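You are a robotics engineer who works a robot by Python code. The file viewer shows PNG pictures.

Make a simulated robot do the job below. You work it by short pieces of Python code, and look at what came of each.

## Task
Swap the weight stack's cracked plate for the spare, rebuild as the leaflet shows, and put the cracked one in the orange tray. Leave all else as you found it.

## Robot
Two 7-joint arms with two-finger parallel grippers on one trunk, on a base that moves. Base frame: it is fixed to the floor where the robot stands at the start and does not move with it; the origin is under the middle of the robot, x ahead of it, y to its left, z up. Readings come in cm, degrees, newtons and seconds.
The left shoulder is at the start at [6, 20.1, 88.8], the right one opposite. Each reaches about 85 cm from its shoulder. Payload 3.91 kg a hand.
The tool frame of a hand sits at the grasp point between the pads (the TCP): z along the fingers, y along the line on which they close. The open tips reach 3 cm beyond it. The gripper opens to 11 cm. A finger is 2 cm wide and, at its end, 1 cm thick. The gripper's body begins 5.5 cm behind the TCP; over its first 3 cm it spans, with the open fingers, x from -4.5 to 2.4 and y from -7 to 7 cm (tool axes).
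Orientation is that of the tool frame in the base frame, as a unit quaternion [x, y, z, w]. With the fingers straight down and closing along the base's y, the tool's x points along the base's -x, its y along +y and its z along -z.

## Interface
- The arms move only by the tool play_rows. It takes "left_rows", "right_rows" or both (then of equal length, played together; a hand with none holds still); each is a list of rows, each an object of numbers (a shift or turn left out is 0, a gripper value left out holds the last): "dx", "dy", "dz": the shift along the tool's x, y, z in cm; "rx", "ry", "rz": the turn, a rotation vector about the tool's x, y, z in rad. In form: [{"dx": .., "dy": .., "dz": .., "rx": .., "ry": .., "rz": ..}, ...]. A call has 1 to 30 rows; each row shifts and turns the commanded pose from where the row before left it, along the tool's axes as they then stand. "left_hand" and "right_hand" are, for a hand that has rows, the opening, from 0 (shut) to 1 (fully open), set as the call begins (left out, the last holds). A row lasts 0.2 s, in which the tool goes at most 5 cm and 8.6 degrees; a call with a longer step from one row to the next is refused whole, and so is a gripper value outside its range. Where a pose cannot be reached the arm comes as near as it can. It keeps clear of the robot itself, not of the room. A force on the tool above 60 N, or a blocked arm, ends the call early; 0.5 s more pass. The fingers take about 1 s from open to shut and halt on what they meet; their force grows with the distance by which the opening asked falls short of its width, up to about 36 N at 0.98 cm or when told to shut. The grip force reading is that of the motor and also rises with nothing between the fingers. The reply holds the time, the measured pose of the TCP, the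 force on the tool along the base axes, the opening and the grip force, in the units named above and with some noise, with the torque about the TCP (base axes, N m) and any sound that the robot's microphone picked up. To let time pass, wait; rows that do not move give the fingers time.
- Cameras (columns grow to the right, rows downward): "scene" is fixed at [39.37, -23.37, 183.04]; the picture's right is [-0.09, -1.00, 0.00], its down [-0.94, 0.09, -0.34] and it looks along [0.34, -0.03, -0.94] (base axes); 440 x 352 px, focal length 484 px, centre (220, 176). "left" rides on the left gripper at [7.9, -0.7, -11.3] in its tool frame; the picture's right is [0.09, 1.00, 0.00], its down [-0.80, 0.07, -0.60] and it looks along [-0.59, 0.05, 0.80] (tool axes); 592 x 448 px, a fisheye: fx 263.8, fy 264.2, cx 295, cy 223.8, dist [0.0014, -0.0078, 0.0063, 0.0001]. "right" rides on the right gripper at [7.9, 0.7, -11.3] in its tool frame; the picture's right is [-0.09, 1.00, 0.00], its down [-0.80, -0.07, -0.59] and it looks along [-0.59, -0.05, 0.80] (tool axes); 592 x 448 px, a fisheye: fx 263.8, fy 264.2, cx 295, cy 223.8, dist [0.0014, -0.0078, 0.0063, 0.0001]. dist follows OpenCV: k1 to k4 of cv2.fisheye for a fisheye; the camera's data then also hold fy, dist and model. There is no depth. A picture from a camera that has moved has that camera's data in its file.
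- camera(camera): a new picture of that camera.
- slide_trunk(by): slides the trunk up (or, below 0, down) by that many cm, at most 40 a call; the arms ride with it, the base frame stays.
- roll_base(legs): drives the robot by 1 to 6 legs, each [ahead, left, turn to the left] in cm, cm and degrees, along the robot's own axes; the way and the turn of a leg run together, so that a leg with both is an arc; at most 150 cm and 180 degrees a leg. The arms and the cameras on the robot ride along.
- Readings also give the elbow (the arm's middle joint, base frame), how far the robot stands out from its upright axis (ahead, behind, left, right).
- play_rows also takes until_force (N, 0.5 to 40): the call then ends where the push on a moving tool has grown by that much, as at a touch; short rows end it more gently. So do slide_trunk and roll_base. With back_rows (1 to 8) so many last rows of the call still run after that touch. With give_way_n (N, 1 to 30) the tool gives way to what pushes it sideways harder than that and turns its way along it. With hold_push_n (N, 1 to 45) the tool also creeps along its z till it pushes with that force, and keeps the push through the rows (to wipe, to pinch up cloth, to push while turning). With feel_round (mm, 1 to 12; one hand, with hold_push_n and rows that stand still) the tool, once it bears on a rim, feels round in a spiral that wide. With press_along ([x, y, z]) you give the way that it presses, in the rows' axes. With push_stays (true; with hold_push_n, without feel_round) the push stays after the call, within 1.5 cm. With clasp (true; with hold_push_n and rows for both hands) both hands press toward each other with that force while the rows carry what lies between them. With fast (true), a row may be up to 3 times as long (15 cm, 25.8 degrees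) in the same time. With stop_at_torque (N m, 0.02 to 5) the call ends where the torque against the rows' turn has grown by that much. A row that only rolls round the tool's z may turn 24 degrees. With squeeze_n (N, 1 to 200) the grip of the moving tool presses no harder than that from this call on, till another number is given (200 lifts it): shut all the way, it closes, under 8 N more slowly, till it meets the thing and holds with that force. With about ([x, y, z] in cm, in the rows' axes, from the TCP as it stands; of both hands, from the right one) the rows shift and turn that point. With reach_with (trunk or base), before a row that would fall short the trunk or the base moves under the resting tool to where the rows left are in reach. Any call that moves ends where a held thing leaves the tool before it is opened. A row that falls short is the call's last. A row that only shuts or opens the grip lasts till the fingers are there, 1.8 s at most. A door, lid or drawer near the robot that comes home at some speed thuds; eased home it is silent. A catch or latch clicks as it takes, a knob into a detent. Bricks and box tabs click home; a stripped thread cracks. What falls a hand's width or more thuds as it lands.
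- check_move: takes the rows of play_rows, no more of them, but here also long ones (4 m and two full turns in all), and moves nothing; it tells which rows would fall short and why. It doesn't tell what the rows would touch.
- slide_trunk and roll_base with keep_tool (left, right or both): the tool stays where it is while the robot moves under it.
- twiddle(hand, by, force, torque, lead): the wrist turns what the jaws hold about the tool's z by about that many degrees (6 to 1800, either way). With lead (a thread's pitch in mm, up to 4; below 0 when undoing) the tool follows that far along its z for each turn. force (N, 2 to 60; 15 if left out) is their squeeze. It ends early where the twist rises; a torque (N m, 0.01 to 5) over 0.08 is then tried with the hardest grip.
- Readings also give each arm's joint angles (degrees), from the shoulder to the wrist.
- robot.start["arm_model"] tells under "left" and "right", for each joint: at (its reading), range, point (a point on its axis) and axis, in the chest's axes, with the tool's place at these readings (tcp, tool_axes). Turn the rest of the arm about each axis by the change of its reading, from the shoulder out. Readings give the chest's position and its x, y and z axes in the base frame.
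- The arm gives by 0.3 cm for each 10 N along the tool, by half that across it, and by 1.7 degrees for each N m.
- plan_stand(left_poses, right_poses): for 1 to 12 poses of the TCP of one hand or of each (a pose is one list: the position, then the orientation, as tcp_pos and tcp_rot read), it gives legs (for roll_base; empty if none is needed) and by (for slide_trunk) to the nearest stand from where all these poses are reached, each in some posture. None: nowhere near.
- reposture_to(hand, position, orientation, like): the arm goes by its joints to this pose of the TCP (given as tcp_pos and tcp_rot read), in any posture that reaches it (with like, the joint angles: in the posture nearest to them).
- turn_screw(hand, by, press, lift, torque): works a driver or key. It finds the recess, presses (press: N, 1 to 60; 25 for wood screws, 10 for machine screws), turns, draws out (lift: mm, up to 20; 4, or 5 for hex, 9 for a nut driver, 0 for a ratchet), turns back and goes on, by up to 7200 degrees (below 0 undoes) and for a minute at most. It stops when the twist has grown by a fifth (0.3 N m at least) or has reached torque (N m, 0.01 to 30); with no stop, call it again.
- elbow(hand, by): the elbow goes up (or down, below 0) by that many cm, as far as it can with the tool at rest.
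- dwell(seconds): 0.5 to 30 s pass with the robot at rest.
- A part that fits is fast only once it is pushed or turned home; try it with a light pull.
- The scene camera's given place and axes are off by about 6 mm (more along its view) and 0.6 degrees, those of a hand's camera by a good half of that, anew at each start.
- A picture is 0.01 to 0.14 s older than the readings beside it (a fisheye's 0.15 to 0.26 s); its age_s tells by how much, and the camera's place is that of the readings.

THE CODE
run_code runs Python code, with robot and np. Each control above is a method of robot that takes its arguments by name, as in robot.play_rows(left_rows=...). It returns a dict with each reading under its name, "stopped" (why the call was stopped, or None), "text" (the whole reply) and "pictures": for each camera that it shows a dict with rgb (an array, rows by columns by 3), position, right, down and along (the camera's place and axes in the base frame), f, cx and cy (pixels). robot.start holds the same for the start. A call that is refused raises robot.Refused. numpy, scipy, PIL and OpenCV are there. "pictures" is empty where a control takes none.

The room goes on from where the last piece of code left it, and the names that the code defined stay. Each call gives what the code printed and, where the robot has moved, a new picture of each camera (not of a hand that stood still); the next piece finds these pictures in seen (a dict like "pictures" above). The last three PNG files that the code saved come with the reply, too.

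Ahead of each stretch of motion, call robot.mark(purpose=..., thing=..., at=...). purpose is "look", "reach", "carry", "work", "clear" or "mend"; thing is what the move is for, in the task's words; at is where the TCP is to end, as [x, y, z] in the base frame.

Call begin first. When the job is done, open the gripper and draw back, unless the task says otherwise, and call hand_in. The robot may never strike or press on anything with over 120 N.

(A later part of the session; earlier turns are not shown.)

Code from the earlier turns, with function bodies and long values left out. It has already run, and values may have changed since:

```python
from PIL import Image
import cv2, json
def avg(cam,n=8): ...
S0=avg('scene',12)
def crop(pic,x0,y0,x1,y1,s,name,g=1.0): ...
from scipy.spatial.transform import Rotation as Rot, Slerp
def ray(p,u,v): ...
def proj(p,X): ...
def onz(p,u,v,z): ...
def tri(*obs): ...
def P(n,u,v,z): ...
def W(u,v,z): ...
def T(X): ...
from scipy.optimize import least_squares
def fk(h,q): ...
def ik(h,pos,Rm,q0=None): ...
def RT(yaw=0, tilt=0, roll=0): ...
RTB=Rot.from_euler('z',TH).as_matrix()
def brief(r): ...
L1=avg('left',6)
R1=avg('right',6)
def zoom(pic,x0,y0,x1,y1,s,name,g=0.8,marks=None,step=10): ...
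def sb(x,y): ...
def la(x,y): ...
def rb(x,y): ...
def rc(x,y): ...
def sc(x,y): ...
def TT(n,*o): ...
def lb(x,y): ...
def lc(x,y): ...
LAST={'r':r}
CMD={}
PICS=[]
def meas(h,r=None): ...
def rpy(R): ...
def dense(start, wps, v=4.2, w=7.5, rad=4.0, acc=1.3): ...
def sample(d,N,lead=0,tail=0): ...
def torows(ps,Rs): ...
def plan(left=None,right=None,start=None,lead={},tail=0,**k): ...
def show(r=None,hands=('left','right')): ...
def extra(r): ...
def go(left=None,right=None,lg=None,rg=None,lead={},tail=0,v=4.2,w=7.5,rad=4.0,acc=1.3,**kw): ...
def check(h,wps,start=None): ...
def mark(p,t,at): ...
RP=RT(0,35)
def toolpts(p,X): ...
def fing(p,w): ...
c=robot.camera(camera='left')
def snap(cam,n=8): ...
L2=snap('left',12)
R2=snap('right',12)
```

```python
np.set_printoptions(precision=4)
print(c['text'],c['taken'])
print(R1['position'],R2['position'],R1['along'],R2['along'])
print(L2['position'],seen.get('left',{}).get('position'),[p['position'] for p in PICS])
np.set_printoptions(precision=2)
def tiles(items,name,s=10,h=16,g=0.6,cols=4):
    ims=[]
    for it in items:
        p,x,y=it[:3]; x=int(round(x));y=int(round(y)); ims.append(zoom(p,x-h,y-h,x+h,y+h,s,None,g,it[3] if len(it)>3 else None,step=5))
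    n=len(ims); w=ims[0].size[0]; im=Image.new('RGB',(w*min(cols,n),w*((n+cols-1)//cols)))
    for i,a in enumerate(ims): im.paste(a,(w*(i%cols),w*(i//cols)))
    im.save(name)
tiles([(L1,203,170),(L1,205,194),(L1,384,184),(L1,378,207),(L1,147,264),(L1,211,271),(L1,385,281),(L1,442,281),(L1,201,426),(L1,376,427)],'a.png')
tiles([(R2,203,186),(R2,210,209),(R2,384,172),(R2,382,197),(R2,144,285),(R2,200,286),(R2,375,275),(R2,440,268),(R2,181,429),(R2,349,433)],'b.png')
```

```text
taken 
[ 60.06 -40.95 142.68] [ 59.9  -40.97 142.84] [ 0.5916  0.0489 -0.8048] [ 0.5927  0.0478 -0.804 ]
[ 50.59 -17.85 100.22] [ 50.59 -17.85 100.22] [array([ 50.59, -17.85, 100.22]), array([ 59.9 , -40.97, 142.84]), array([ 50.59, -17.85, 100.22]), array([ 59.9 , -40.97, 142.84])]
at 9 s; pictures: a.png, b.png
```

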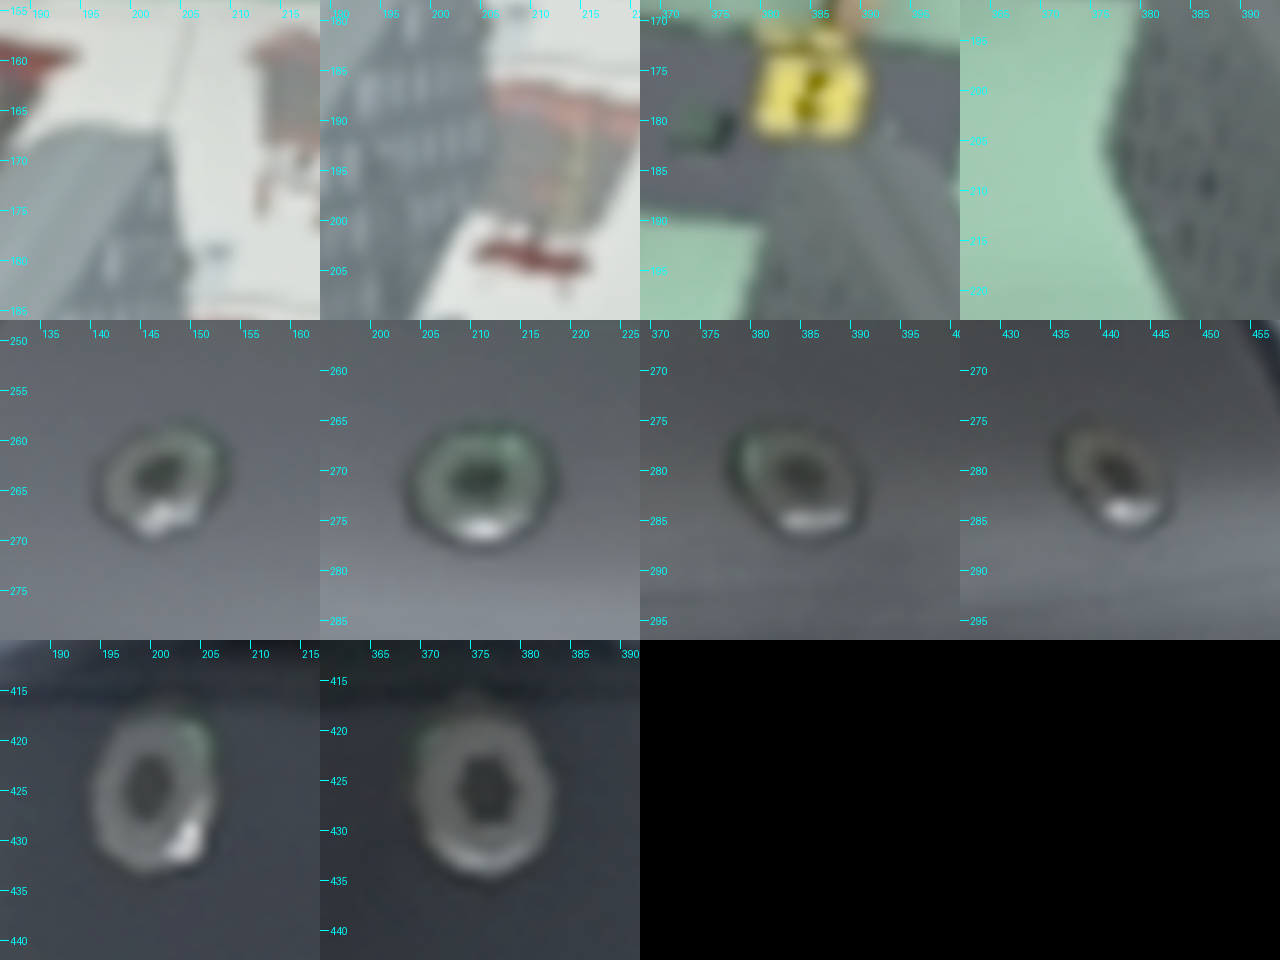

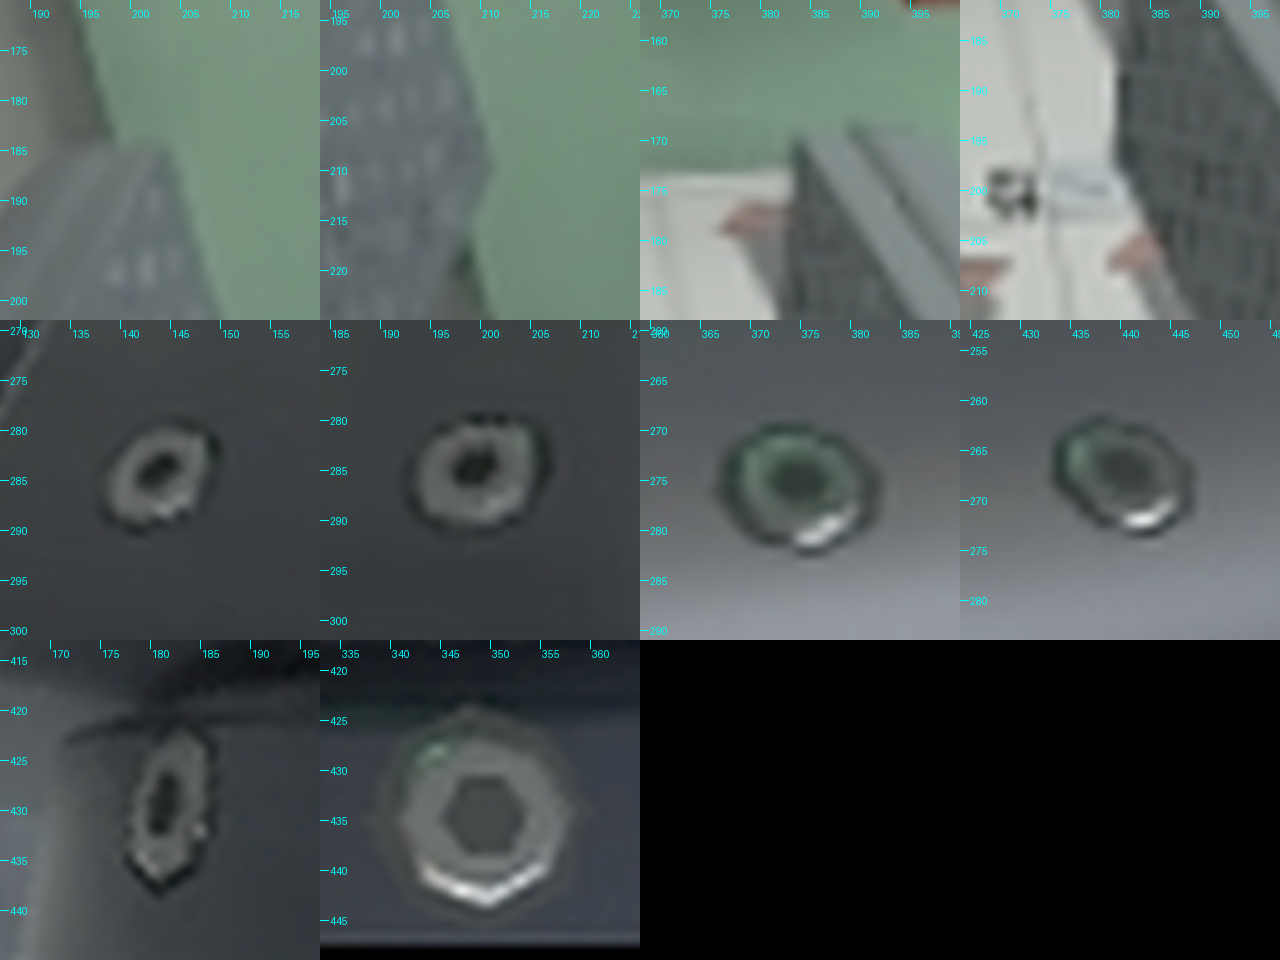

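```python
a=R1['rgb'][40:160,200:500,1].astype(np.float32); b=R2['rgb'][40:160,200:500,1].astype(np.float32)
print('shift R1->R2',cv2.phaseCorrelate(a[:,:140],b[:,:140]))
def nominal(h):
    s=1 if h=='left' else -1
    r_=np.array([0.0890*s,0.9960,0]); al=np.array([-0.5925,0.0529*s,0.8038]); r_/=np.linalg.norm(r_); al-=r_*(al@r_); al/=np.linalg.norm(al)
    return np.array([7.87,-0.70*s,-11.3]),np.array([r_,np.cross(al,r_),al]).T
NOM={h:nominal(h) for h in ('left','right')}
def fuse(q,r=None,cmd=None):
    h=q['cam']; t,M=NOM[h]; Rc=RTB.T@np.array([q['right'],q['down'],q['along']]).T@M.T
    pm,Rm=meas(h,r) if 'tcp' not in q else q['tcp']; R=Rot.from_matrix([Rc,Rm]).mean().as_matrix()
    pc=T(q['position'])-R@t; q['pc']=pc; q['pm']=pm; q['pose']=((pc+pm)/2,R); return q
for q in (L1,R1,L2,R2): fuse(q); print(q['pc'],q['pm'])
S0['cam']='scene'
CAL={h:np.zeros(6) for h in ('left','right','scene')}
def cal(q,c=None,dp=None):
    # calibrated copy of a picture, posed in the table frame
    h=q['cam']; c=CAL[h] if c is None else c; o=dict(q); dR=Rot.from_rotvec(np.radians(c[3:])).as_matrix()
    if h=='scene':
        pos=T(S0['position'])+c[:3]; M=dR@RTB.T@np.array([S0['right'],S0['down'],S0['along']]).T
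    else:
        p,R=q['pose']; dp=q.get('dp',np.zeros(6)) if dp is None else dp
        p=p+dp[:3]; R=Rot.from_rotvec(np.radians(dp[3:])).as_matrix()@R
        pos=p+R@(NOM[h][0]+c[:3]); M=R@dR@NOM[h][1]; o['tp']=(p,R)
    o['position']=pos; o['right'],o['down'],o['along']=M.T; return o
def intool(q,c=None):
    h=q['cam']; c=CAL[h] if c is None else c; o=dict(q); o['position']=NOM[h][0]+c[:3]
    o['right'],o['down'],o['along']=(Rot.from_rotvec(np.radians(c[3:])).as_matrix()@NOM[h][1]).T; return o
GR={'left':(L1,[(202.9,167.3),(205.6,195.5),(384,182.5),(376.5,206.5),(147,263.4),(211,270.9),(385,280.4),(441.6,280.5),(199.9,424.9),(376.6,426)]),
    'right':(R2,[(203.8,184.8),(211.2,209.5),(383.3,169.7),(381.5,197.3),(143.8,284.2),(199.5,284.6),(374.4,274.9),(440.2,267.1)])}
OBS={}
def ob(n,*o,s=0.5):
    for x in o: OBS.setdefault(n,[]).append((x[0],x[1],x[2],s))
ob('nutR',sb(655,145),la(160,667),rb(624,634)); ob('nutL',sb(168,266),la(866,696),rb(1035,632)); ob('barhole',sb(423,233),la(522,645),rb(811,604))
def l2(x,y): return (L2,170+x/4,20+y/4)
ob('baseFL',sb(207,915),la(1174,156),rb(750,97),l2(982,213),s=0.7); ob('baseFR',sb(1024,703),la(245,114),rb(60,75),l2(80,124),s=0.7)
ob('strL',sb(263,874),la(1099,174),rb(704,116),l2(917,218)); ob('strR',sb(953,694),la(308,137),rb(126,96),l2(149,143))
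ob('headFL',sb(208,538),la(988,408),rb(902,378),(L2,341,248),s=0.8); ob('headFR',sb(787,398),la(226,380),rb(405,362),(L2,240.5,241.8),s=0.8)
ob('peg6',lb(974,276),rc(1067,287),sc(161,642),(L2,132.5,35),s=0.7); ob('peg7',lb(860,286),rc(943,294),sc(265,613),(L2,97.5,43),s=0.7)
for n,l_,r_,s_ in [('peg1',(979,131),(1056,144),(198,768)),('peg2',(861,143),(930,151),(306,738)),('peg3',(751,160),(803,162),(410,710)),('peg5',(553,198),(553,193),(618,654)),('crA',(684,309),(740,314),(432,565)),('crB',(612,320),(648,330),(508,545)),('postA',(174,428),(240,448),(850,365)),('postB',(82,456),(88,488),(988,328)),('brdBL',(1040,486),(1134,491),(58,481)),('brdBR',(535,526),(547,541),(559,351)),('brdFL',(1048,58),(1113,72),(165,848))]:
    ob(n,lb(*l_),rc(*r_),sc(*s_),s=0.7)
ob('spareH',lc(151,957),rb(945,793),(S0,34.8,151.2),l2(979,695),s=0.7)
PT={}
def ba(verbose=True):
    names=list(OBS); pics=[]
    for n in names:
        for o in OBS[n]:
            if not any(o[0] is p for p in pics): pics.append(o[0])
    idx={n:[[o[0] is p for p in pics].index(True) for o in OBS[n]] for n in names}
    X0=[PT[n] if n in PT else tri(*[(cal(o[0]),o[1],o[2]) for o in OBS[n]])[0] for n in names]
    g0=np.array([0.95,2.3,5.3,-6.3,2.3,2.6,-6.3])
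    x0=np.r_[CAL['left'],CAL['right'],CAL['scene'],g0,np.ravel([p.get('dp',np.zeros(6)) for p in pics]),np.ravel(X0)]
    k=25+6*len(pics)
    def f(x,rep=False):
        C={'left':x[:6],'right':x[6:12],'scene':x[12:18]}; g=x[18:25]; D=x[25:k].reshape(-1,6); X=x[k:].reshape(-1,3)
        res=[x[:12]/0.25,x[12:18]/0.6,(D/np.array([.07,.07,.07,.08,.08,.08])).ravel(),[(g[0]-1)/0.05]]
        G=[(g[0],-5.5,3),(-g[0],-5.5,3),(g[0],5.5,3),(-g[0],5.5,3),(g[1],-g[2],g[3]),(g[4],-g[5],g[6]),(g[4],g[5],g[6]),(g[1],g[2],g[3])]
        for h,(q,px) in GR.items():
            e=proj(intool(q,C[h]),G)-np.array(px[:8]); res.append((e/np.array([.8]*4+[.3]*4)[:,None]).ravel())
            if rep: print(h,e.round(1).tolist())
        cs=[cal(p,C[p['cam']],D[i]) for i,p in enumerate(pics)]
        for j,n in enumerate(names):
            es=[proj(cs[i],X[j])-o[1:3] for i,o in zip(idx[n],OBS[n])]
            res+= [e/o[3] for e,o in zip(es,OBS[n])]
            if rep and (verbose is True or n in verbose): print(n,X[j],np.round(np.linalg.norm(es,axis=1),1))
        return np.concatenate(res)
    s=least_squares(f,x0,loss='soft_l1',f_scale=2,max_nfev=25); x=s.x
    CAL['left'],CAL['right'],CAL['scene']=x[:6],x[6:12],x[12:18]
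    for i,p in enumerate(pics): p['dp']=x[25+6*i:31+6*i]
    for j,n in enumerate(names): PT[n]=x[k+3*j:k+3*j+3]
    f(x,True); print(CAL,x[18:25]); print([p['dp'].round(2).tolist() for p in pics])
ba()
```

```text
shift R1->R2 ((0.1720896786478221, -0.11471267543058872), 0.9658633157058999)
[ -2.42   4.99 128.49] [ -2.52   5.04 128.64]
[ -9.09 -27.43 131.37] [ -9.21 -27.43 131.34]
[-9.51 -1.68 95.44] [-9.51 -1.62 95.53]
[ -9.23 -27.43 131.54] [ -9.18 -27.45 131.44]
left [[1.0, 0.4], [0.9, -0.8], [-0.4, -0.8], [-0.4, 0.7], [-0.1, 0.0], [0.1, -0.1], [0.0, 0.1], [-0.1, -0.0]]
right [[-0.2, -0.2], [0.0, 0.6], [0.5, 0.1], [-0.2, -0.3], [-0.1, 0.0], [0.0, -0.0], [0.1, 0.0], [-0.1, -0.0]]
nutR [  0.57  -6.75 104.78] [0.2 0.1 0.1]
nutL [  0.54   4.2  104.84] [0.1 0.1 0.2]
barhole [  0.51  -1.25 103.34] [0.1 0.2 0.1]
baseFL [-6.46 10.52 77.17] [0.4 0.3 0.3 0.1]
baseFR [ -6.44 -13.15  77.06] [0.5 0.5 0.4 0.2]
strL [-5.77  8.78 77.27] [0.4 0.2 0.2 0.3]
strR [ -5.81 -11.26  77.33] [0.3 0.2 0.1 0.2]
headFL [-2.21  5.57 95.08] [ 1.6  2.4  1.4 34.5]
headFR [-2.35 -7.94 95.5 ] [ 2.4  1.7  3.5 32.5]
peg6 [ -9.54 -19.16  77.02] [0.2 0.1 0.  0.1]
peg7 [ -9.52 -24.13  76.92] [0.3 0.1 0.2 0.1]
peg1 [-15.51 -19.18  76.82] [0.1 0.1 0.2]
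peg2 [-15.53 -24.15  77.02] [0.2 0.1 0.2]
peg3 [-15.51 -29.09  77.  ] [0.  0.1 0. ]
peg5 [-15.54 -39.01  76.97] [0.2 0.2 0.1]
crA [ -9.52 -32.11  77.55] [0.1 0.3 0.3]
crB [ -9.45 -35.84  77.42] [0.4 0.5 0.3]
postA [ -9.52 -47.55  92.52] [0.1 0.5 0.4]
postB [ -9.49 -53.45  92.65] [0.1 0.2 0.1]
brdBL [ -0.62 -16.72  76.33] [0.1 0.3 0.3]
brdBR [ -0.74 -41.57  76.51] [0.  0.1 0.1]
brdFL [-18.43 -16.73  76.2 ] [0.1 0.1 0.2]
spareH [19.67 23.2  78.34] [0.4 0.4 0.1 0.3]
{'left': array([-0.13,  0.09,  0.31, -0.09, -0.51,  0.07]), 'right': array([-0.14,  0.05,  0.39, -0.1 , -0.08,  0.02]), 'scene': array([-0.4 , -0.22,  0.67, -0.51, -0.11, -0.37])} [ 0.95  2.43  4.43 -6.31  2.46  2.41 -6.33]
[[-0.0, -0.0, 0.0, 0.0, 0.0, 0.0], [0.05, -0.01, -0.0, -0.0, -0.03, 0.03], [0.02, 0.04, -0.01, 0.03, -0.0, -0.01], [-0.07, -0.03, -0.0, 0.0, -0.01, -0.02]]
at 9 s; pictures: none, as the robot has not moved
```

```python
for n in ('headFL','headFR'): OBS[n]=OBS[n][:3]
ob('knobF',l2(517,474),la(655,211),rb(547,191),s=0.7)
ba(['headFL','headFR','knobF','nutL','nutR','barhole'])
def onp(q,x,y,ax,val):
    o,d=ray(cal(q),x,y); return o+d*(val-o[ax])/d[ax]
for n,(x,y) in dict(s1=(496,777),s2=(500,715),s3=(504,654),s4=(506,596),s8=(516,399),s9=(519,357),lab1top=(553,826),lab1bot=(554,764),lab2bot=(556,702),lab3bot=(558,641),lab5bot=(560,532),lab10bot=(567,313),p10L=(918,373),p10R=(112,298),headtop=(480,901),s2a=(484,701),s2b=(516,729)).items():
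    print(n,onp(*l2(x,y),0,-2.1),onp(*l2(x,y),0,-2.3))
for (x,y) in [(470,474),(566,477),(517,439),(517,508)]: print(onp(*l2(x,y),0,PT['knobF'][0]))
for (x,y) in [(654,211),(654,288),(650,305),(648,333),(605,250),(703,250)]: print(onp(*la(x,y),2,PT['knobF'][2]))
```

```text
left [[1.0, 0.4], [0.9, -0.7], [-0.4, -0.7], [-0.4, 0.8], [-0.2, -0.0], [0.1, -0.1], [0.1, 0.1], [-0.1, 0.0]]
right [[-0.2, -0.3], [-0.0, 0.6], [0.5, 0.1], [-0.1, -0.3], [-0.1, 0.1], [0.0, -0.0], [0.1, 0.0], [-0.1, -0.0]]
nutR [  0.51  -6.75 104.79] [0.1 0.1 0.1]
nutL [  0.47   4.2  104.85] [0.1 0.1 0.2]
barhole [  0.44  -1.26 103.35] [0.  0.1 0.1]
headFL [-2.39  5.9  95.16] [0.3 0.4 0.1]
headFR [-2.35 -8.41 94.87] [0.3 0.2 0.1]
knobF [-4.99 -1.33 87.18] [0.2 0.6 0.4]
{'left': array([-0.16,  0.09,  0.29, -0.07, -0.37,  0.07]), 'right': array([-0.17,  0.04,  0.38, -0.12, -0.  , -0.01]), 'scene': array([-0.44, -0.26,  0.68, -0.49, -0.09, -0.34])} [ 0.95  2.44  4.4  -6.34  2.48  2.4  -6.36]
[[0.0, 0.0, -0.0, -0.0, 0.0, 0.0], [0.04, -0.02, 0.0, -0.01, -0.05, 0.04], [0.01, 0.04, -0.01, 0.03, -0.0, -0.01], [-0.05, -0.02, -0.0, -0.01, 0.01, -0.02]]
s1 [-2.1  -1.27 92.62] [-2.3  -1.28 92.7 ]
s2 [-2.1  -1.26 91.25] [-2.3  -1.27 91.34]
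s3 [-2.1  -1.24 89.82] [-2.3  -1.25 89.92]
s4 [-2.1  -1.27 88.39] [-2.3  -1.28 88.5 ]
s8 [-2.1  -1.31 82.67] [-2.3  -1.32 82.84]
s9 [-2.1  -1.3  81.21] [-2.3 -1.3 81.4]
lab1top [-2.1  -0.06 93.58] [-2.3  -0.09 93.64]
lab1bot [-2.1  -0.09 92.25] [-2.3  -0.11 92.32]
lab2bot [-2.1  -0.1  90.85] [-2.3  -0.12 90.94]
lab3bot [-2.1 -0.1 89.4] [-2.3  -0.12 89.5 ]
lab5bot [-2.1  -0.13 86.57] [-2.3  -0.15 86.7 ]
lab10bot [-2.1  -0.1  79.39] [-2.3  -0.12 79.6 ]
p10L [-2.1   9.87 79.57] [-2.3   9.75 79.77]
p10R [ -2.1  -12.45  79.5 ] [ -2.3  -12.35  79.7 ]
headtop [-2.1  -1.44 95.23] [-2.3  -1.45 95.27]
s2a [-2.1  -1.61 90.96] [-2.3  -1.61 91.05]
s2b [-2.1  -0.91 91.53] [-2.3  -0.92 91.62]
[-4.99 -2.28 87.29]
[-4.99 -0.35 87.16]
[-4.99 -1.38 86.28]
[-4.99 -1.3  88.04]
[-4.98 -1.24 87.18]
[-3.26 -1.14 87.18]
[-2.87 -1.21 87.18]
[-2.24 -1.22 87.18]
[-4.07 -2.24 87.18]
[-4.16 -0.14 87.18]
at 9 s; pictures: none, as the robot has not moved
```

```python
def sync(q):
    CMD[q['cam']]=cal(q)['tp']
def look(h,n=6,s=True):
    q=snap(h,n); q['tcp']=meas(h); q['w']=LAST['r'][h+'_width']; fuse(q)
    if s: sync(q)
    print(h,'pose',q['pose'][0],rpy(q['pose'][1])); return q
def grip(h,w,**kw):
    r=robot.play_rows(**{h+'_rows':[{}],h+'_hand':w/11},**kw); LAST['r']=r; show(r,[h]); extra(r); return r
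sync(L2); print(CMD['left'][0],rpy(CMD['left'][1]))
PIN=np.array([-5.35,-1.3,89.02])
go(left=[(PIN,RP,2.0)],lg=3.6,acc=0.9)
L3=look('left',s=False)
zoom(L3,220,110,380,270,6,'a.png',0.6,np.r_[proj(cal(L3),[PT['knobF']]*2),proj(intool(L3),[(0,0,2.25),(0,0,3)])])
```

```text
[-9.56 -1.67 95.48] [ 0.07 34.81 -0.07]
rows 7
t 11.2 stopped: None
  left T [-5.22 -1.16 88.95] ang [ 0.12 35.15  0.01] dcmd [ 0.13  0.14 -0.07] F [ 0.17  0.38 -0.3 ] M [ 0.02 -0.02 -0.03] w 3.59 g 0.0 q [ -46.   48.  -12.  126. -112.   29.  144.] el [-23.   8. 135.]
   > left joints allow a turn about the tool's z of: [360.0, -40.0]
left pose [-5.15 -1.11 88.92] [ 0.1  35.11  0.  ]
at 11 s; pictures: scene, left, a.png
```

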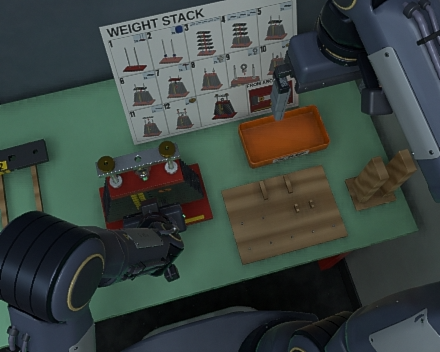

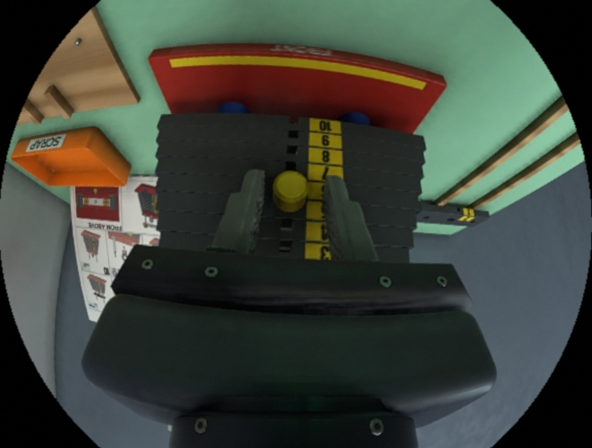

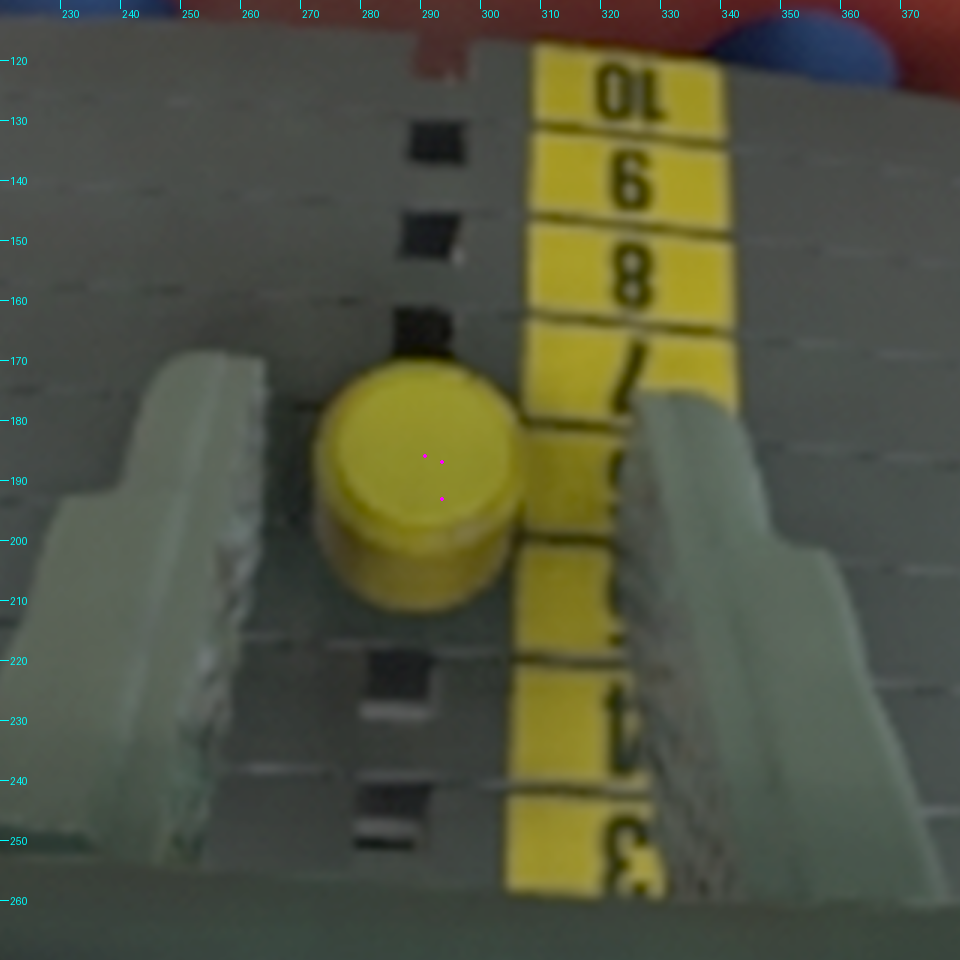

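```python
CMD['left']=(np.array([-5.25,-1.08,89.0]),RT(0.1,35.15))
go(left=[((-5.32,-1.3,89.03),RP)],lg=0,tail=4)
L4=look('left',s=False)
zoom(L4,220,110,380,270,6,'a.png',0.6,np.r_[proj(cal(L4),[PT['knobF']]*2),proj(intool(L4),[(0,0,2.25),(0,0,3)])])
```

```text
rows 5
t 12.3 stopped: None
  left T [-5.34 -1.1  89.1 ] ang [ 0.24 35.04  0.06] dcmd [-0.02  0.2   0.07] F [-0.66 -0.29  0.3 ] M [ 0.01 -0.    0.04] w 1.85 g 36.0 q [ -46.   48.  -12.  126. -112.   29.  143.] el [-23.   8. 135.]
   > left joints allow a turn about the tool's z of: [360.0, -40.0]
left pose [-5.31 -1.14 89.12] [ 0.15 35.05  0.02]
at 12 s; pictures: scene, left, a.png
```

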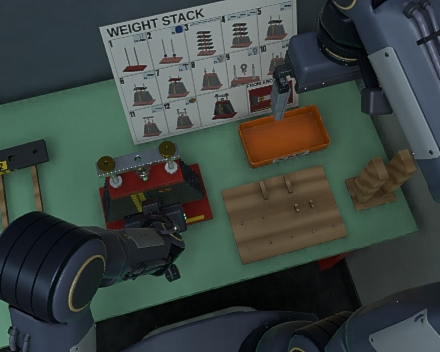

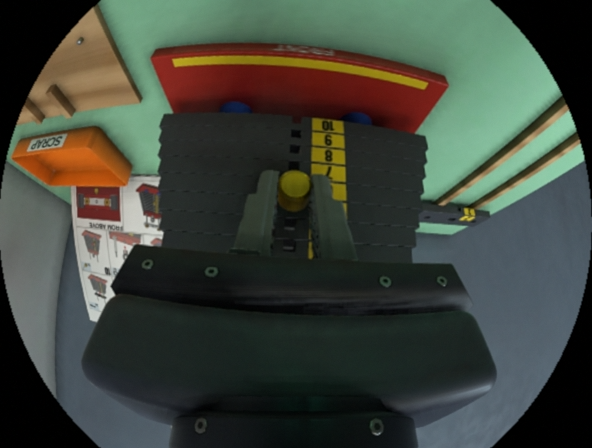

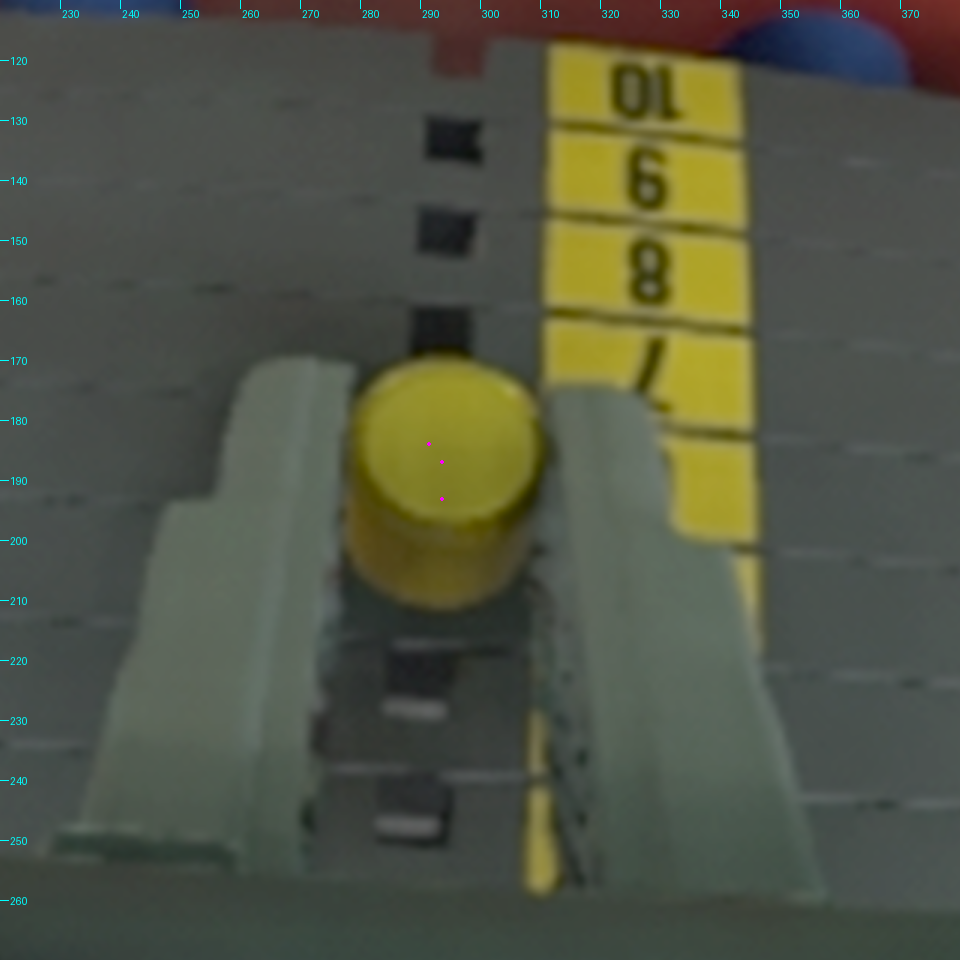

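```python
PIN=CMD['left'][0].copy()
mark('work','selector pin',PIN+[-7.5,0,0])
go(left=[(PIN+[-7.5,0,0],RP,1.2)],acc=0.6,until_force=20)
L5=look('left',s=False); R5=look('right',s=False)
zoom(L5,220,110,380,270,6,'a.png',0.6); zoom(R5,370,50,470,150,8,'b.png',0.6)
```

```text
rows 9
t 16.0 stopped: None
  left T [-12.78  -1.31  89.  ] ang [ 0.24 35.04  0.06] dcmd [ 0.04 -0.01 -0.03] F [-0.31 -0.66  0.  ] M [ 0.01 -0.01  0.04] w 1.85 g 36.2 q [ -53.   48.   -6.  136. -112.   37.  156.] el [-25.   7. 136.]
   > left joints allow a turn about the tool's z of: [360.0, -20.0]
left pose [-12.78  -1.32  89.  ] [ 0.16 35.    0.02]
right pose [ -9.2  -27.46 131.48] [-0.02 -0.    0.09]
at 16 s; pictures: scene, left, a.png, b.png
```

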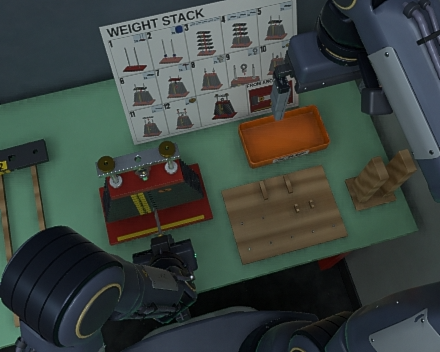

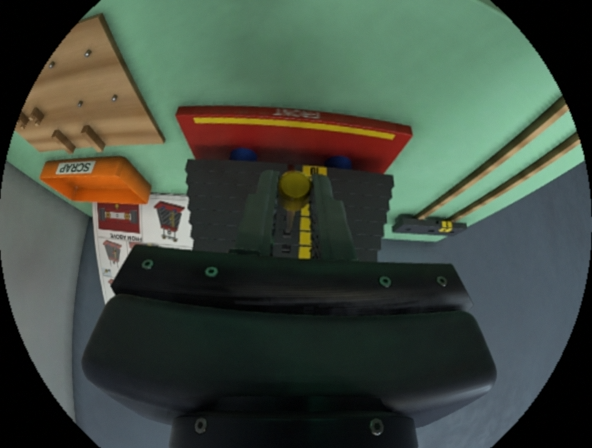

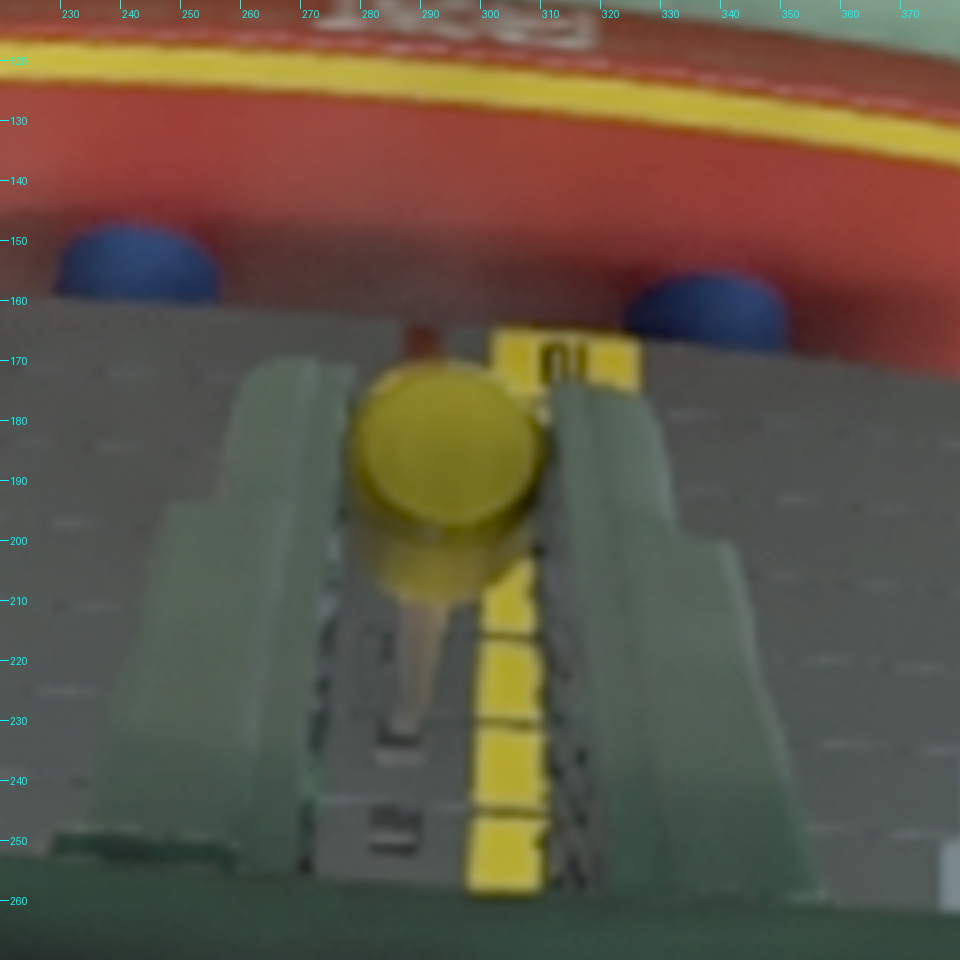

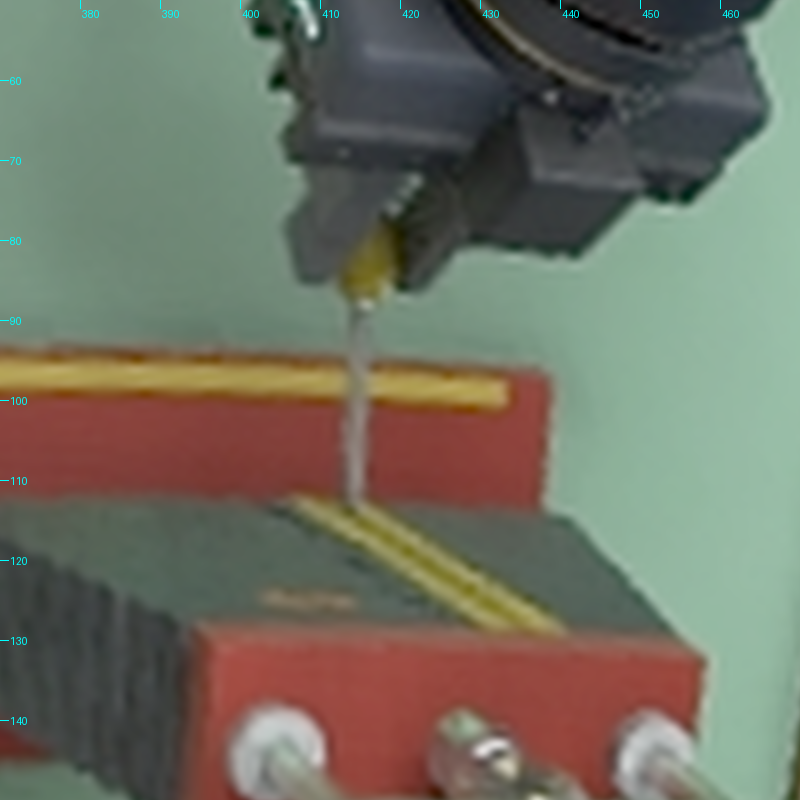

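```python
print('tip',onp(R5,414.3,112.7,2,87.15),onp(R5,414.3,112.7,1,-1.3),'collar',onp(R5,415,88.5,2,87.15))
RC=RT(-90,35)
mark('carry','selector pin',(-9.5,-29.4,79.5))
go(left=[((-13.5,-14,89),RT(-42,35)),((-9.5,-27.5,85.5),RC)],rad=6)
L6=look('left',s=False)
zoom(L6,210,80,390,260,6,'a.png',0.7,proj(cal(L6),[PT['crA'],PT['crB'],PT['peg7']]))
```

```text
tip [-4.14 -1.19 87.15] [-4.2  -1.3  87.39] collar [-9.71 -1.33 87.15]
rows 16
t 19.6 stopped: None
  left T [ -9.66 -27.49  85.5 ] ang [-90.14  -0.   -34.85] dcmd [-0.16  0.01  0.  ] F [ 0.   0.  -0.6] M [-0.01 -0.02 -0.02] w 1.85 g 35.9 q [ -42.   68.    2.   91. -138.  -14.   93.] el [-17.   2. 127.]
   > left joints allow a turn about the tool's z of: [280.0, -100.0]
left pose [ -9.54 -27.51  85.5 ] [-90.13  -0.   -34.88]
at 20 s; pictures: scene, left, a.png
```

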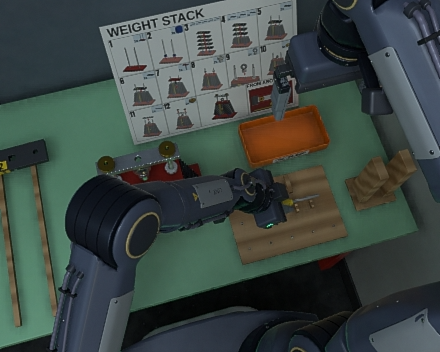

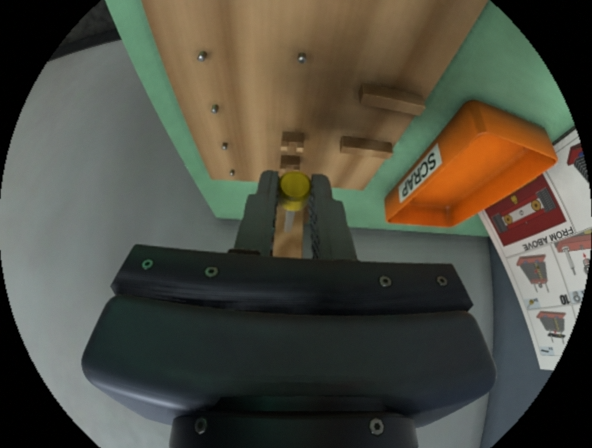

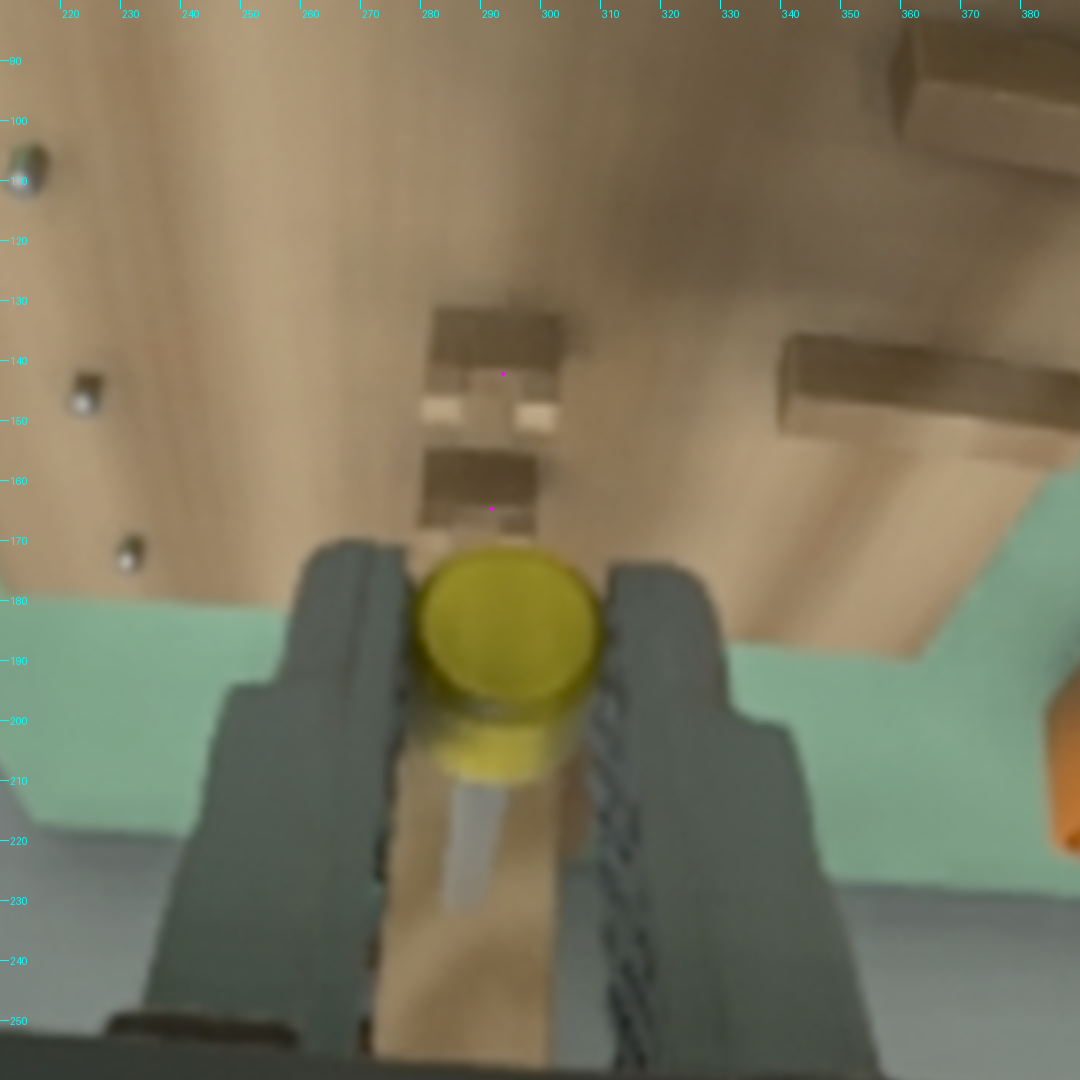

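```python
def l6(x,y): return (L6,210+x/6,80+y/6)
for z in (76.4,):
    print('A bottom',onp(*l6(434,309),2,z),onp(*l6(564,315),2,z),'B bottom',onp(*l6(423,449),2,z),onp(*l6(537,453),2,z))
vA=onp(*l6(500,312),2,76.4)[1]; vB=onp(*l6(480,451),2,76.4)[1]
print('A notch',onp(*l6(472,366),1,vA),onp(*l6(519,368),1,vA),'top',onp(*l6(462,398),1,vA),onp(*l6(517,402),1,vA))
print('B notch',onp(*l6(458,506),1,vB),onp(*l6(502,508),1,vB),'top',onp(*l6(450,531),1,vB),onp(*l6(500,535),1,vB))
# pin in the tool frame
def ont(q,x,y,ax,val):
    o,d=ray(intool(q),x,y); return o+d*(val-o[ax])/d[ax]
Rg=RP; kf=Rg.T@(PT['knobF']-PIN); tp=Rg.T@(np.array([3.35,-1.3,87.15])-PIN); print(kf,tp,proj(intool(L6),[kf,tp]))
print('rest A',onp(L6,362,84,2,76.4),'restB',onp(*l6(790,335),2,76.4)); vr=onp(*l6(790,335),2,76.4)[1]; print(onp(*l6(786,394),1,vr))
zoom(L6,190,40,440,260,4,'a.png',0.7,np.r_[proj(intool(L6),[kf,tp]),proj(cal(L6),[PT[k] for k in ('peg3','peg5','peg7','peg2','brdBR')])])
zoom(L6,470,140,592,380,4,'b.png',0.8)
```

```text
A bottom [-10.61 -32.38  76.4 ] [ -8.82 -32.29  76.4 ] B bottom [-10.67 -35.99  76.4 ] [ -8.89 -35.86  76.4 ]
A notch [-10.02 -32.34  77.37] [ -9.39 -32.34  77.34] top [-10.12 -32.34  77.91] [ -9.39 -32.34  77.91]
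B notch [-10.06 -35.93  77.44] [ -9.38 -35.93  77.42] top [-10.15 -35.93  77.9 ] [ -9.39 -35.93  77.91]
[ 0.79 -0.03  1.7 ] [-6.02  0.    6.51] [[294.25 185.82]
 [287.72 229.38]]
rest A [ -5.57 -26.23  76.4 ] restB [ -5.66 -32.21  76.4 ]
[ -5.76 -32.21  77.44]
at 20 s; pictures: a.png, b.png
```

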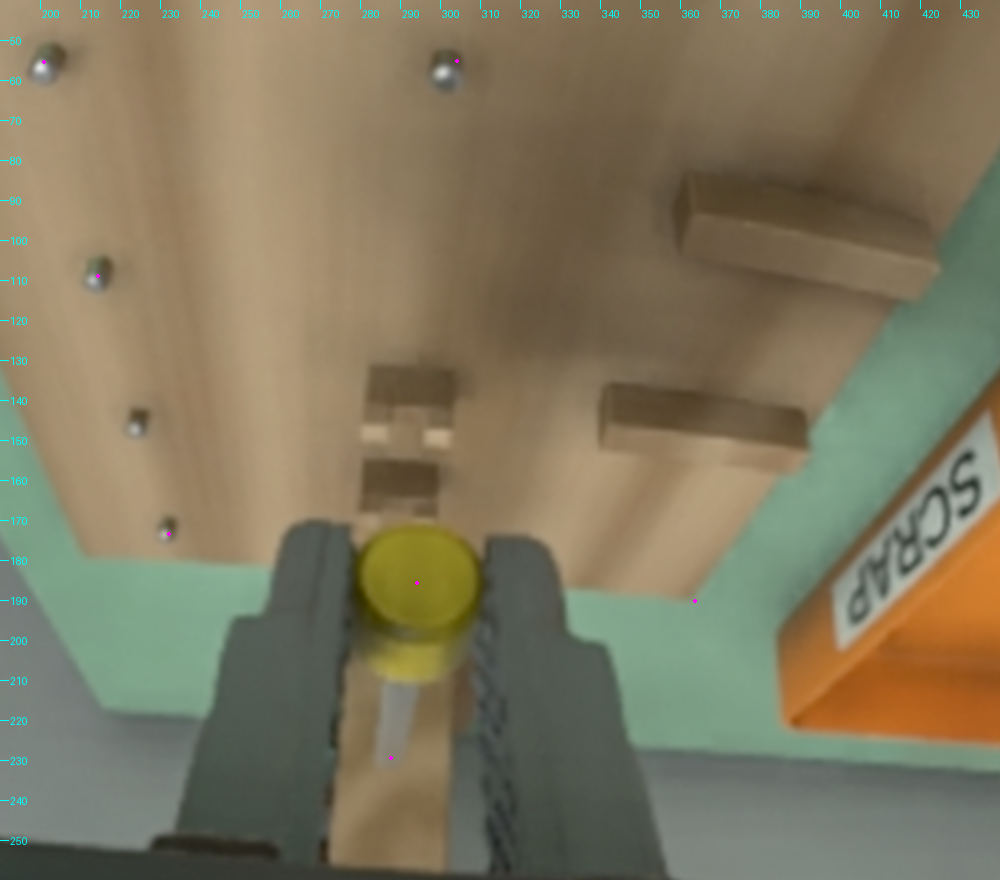

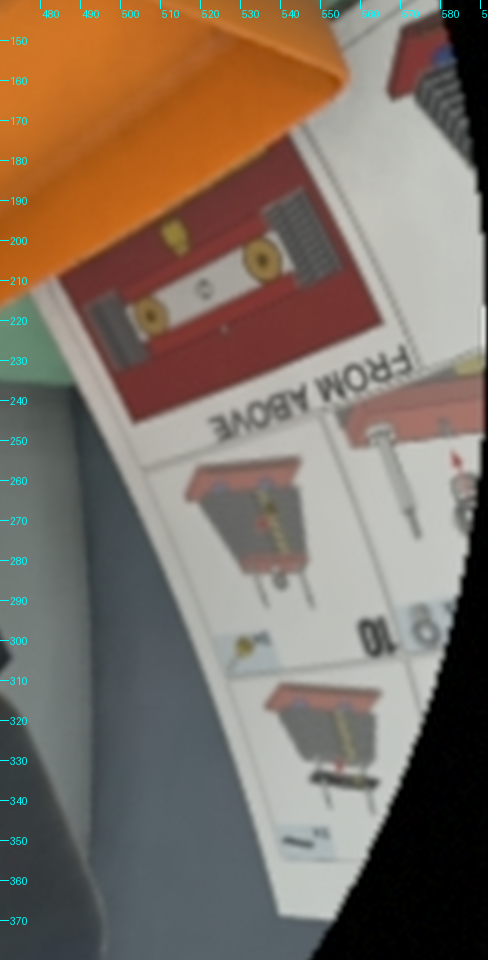

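```python
go(left=[((-9.69,-28.6,81.0),RC,2.0)],acc=0.8)
L7=look('left',s=False); S7=snap('scene')
zoom(L7,240,150,350,260,9,'a.png',0.7); zoom(S7,270,180,330,230,14,'b.png',0.7)
```

```text
rows 5
t 20.9 stopped: None
  left T [ -9.69 -28.63  80.9 ] ang [-89.98   0.04 -34.84] dcmd [-0.   -0.03 -0.1 ] F [-0.36 -0.34  0.2 ] M [-0.03  0.02  0.01] w 1.85 g 36.3 q [ -40.   75.    5.   88. -137.  -10.   88.] el [-16.   1. 123.]
   > left joints allow a turn about the tool's z of: [280.0, -110.0]
left pose [ -9.69 -28.58  80.92] [-89.98   0.08 -34.9 ]
at 21 s; pictures: scene, left, a.png, b.png
```

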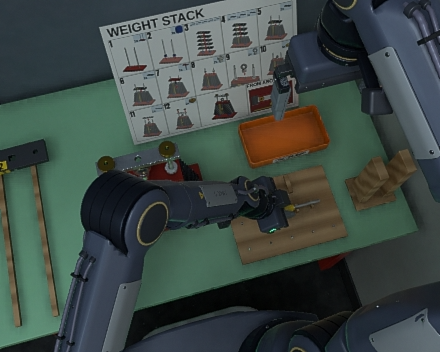

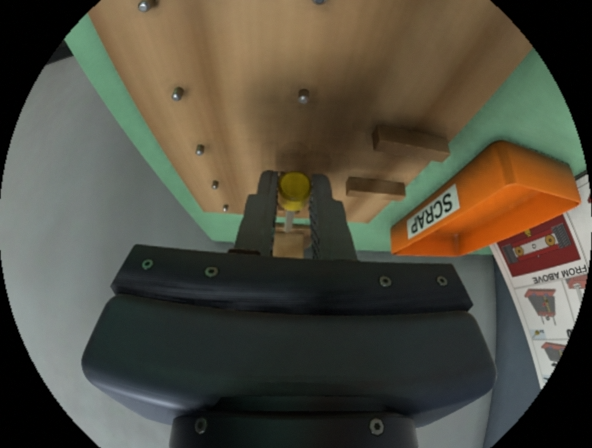

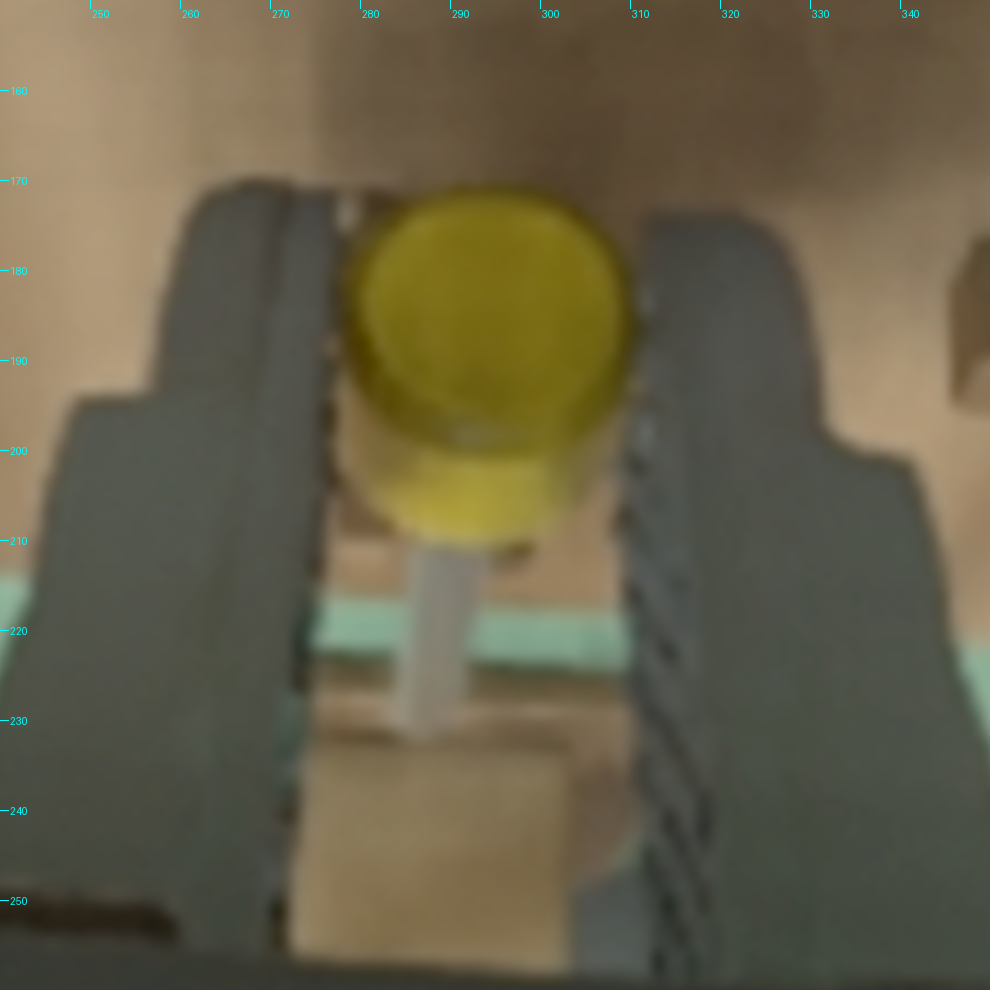

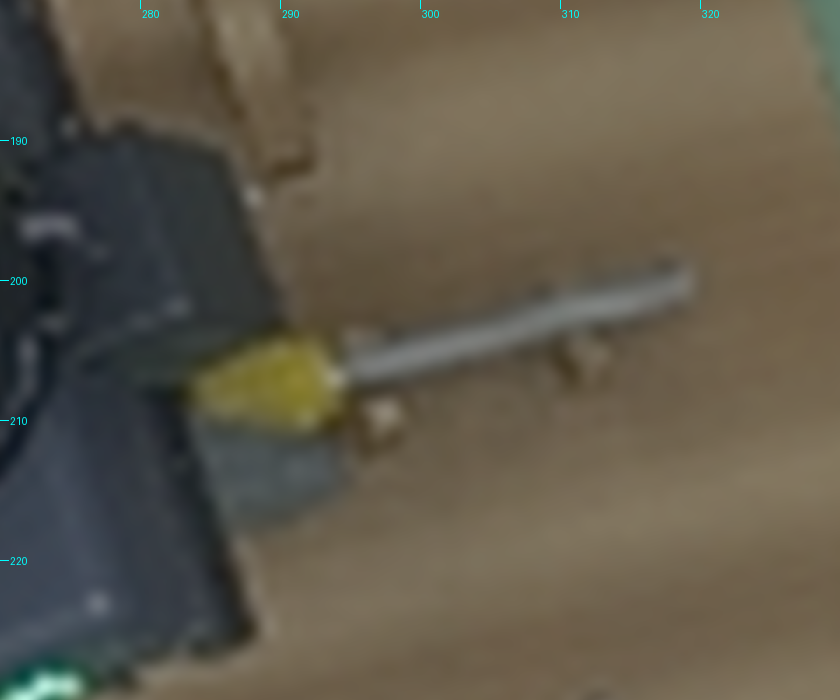

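```python
go(left=[((-9.69,-28.65,79.2),RC,0.2)],acc=0.2,until_force=2.5)
L8=look('left',s=False); S8=snap('scene')
zoom(L8,240,150,350,260,9,'a.png',0.7); zoom(S8,270,180,330,230,14,'b.png',0.7)
```

```text
rows 11
t 23.1 stopped: stopped in row 9 (left hand): the force on the tool changed by as much as was asked; the commanded pose now lies on the row's line, as far along as the tool got
  left T [ -9.72 -28.61  80.02] ang [-89.98   0.04 -34.84] dcmd [0. 0. 0.] F [-0.62 -0.1  -0.5 ] M [-0.01 -0.03  0.01] w 1.85 g 36.7 q [ -39.   76.    5.   87. -137.   -9.   87.] el [-15.   0. 123.]
   > left joints allow a turn about the tool's z of: [280.0, -110.0]
   > stopped in row 9 (left hand): the force on the tool changed by as much as was asked; the commanded pose now lies on the row's line, as far along as the tool got
left pose [ -9.62 -28.63  79.98] [-90.01   0.03 -34.83]
at 23 s; pictures: scene, left, a.png, b.png
```

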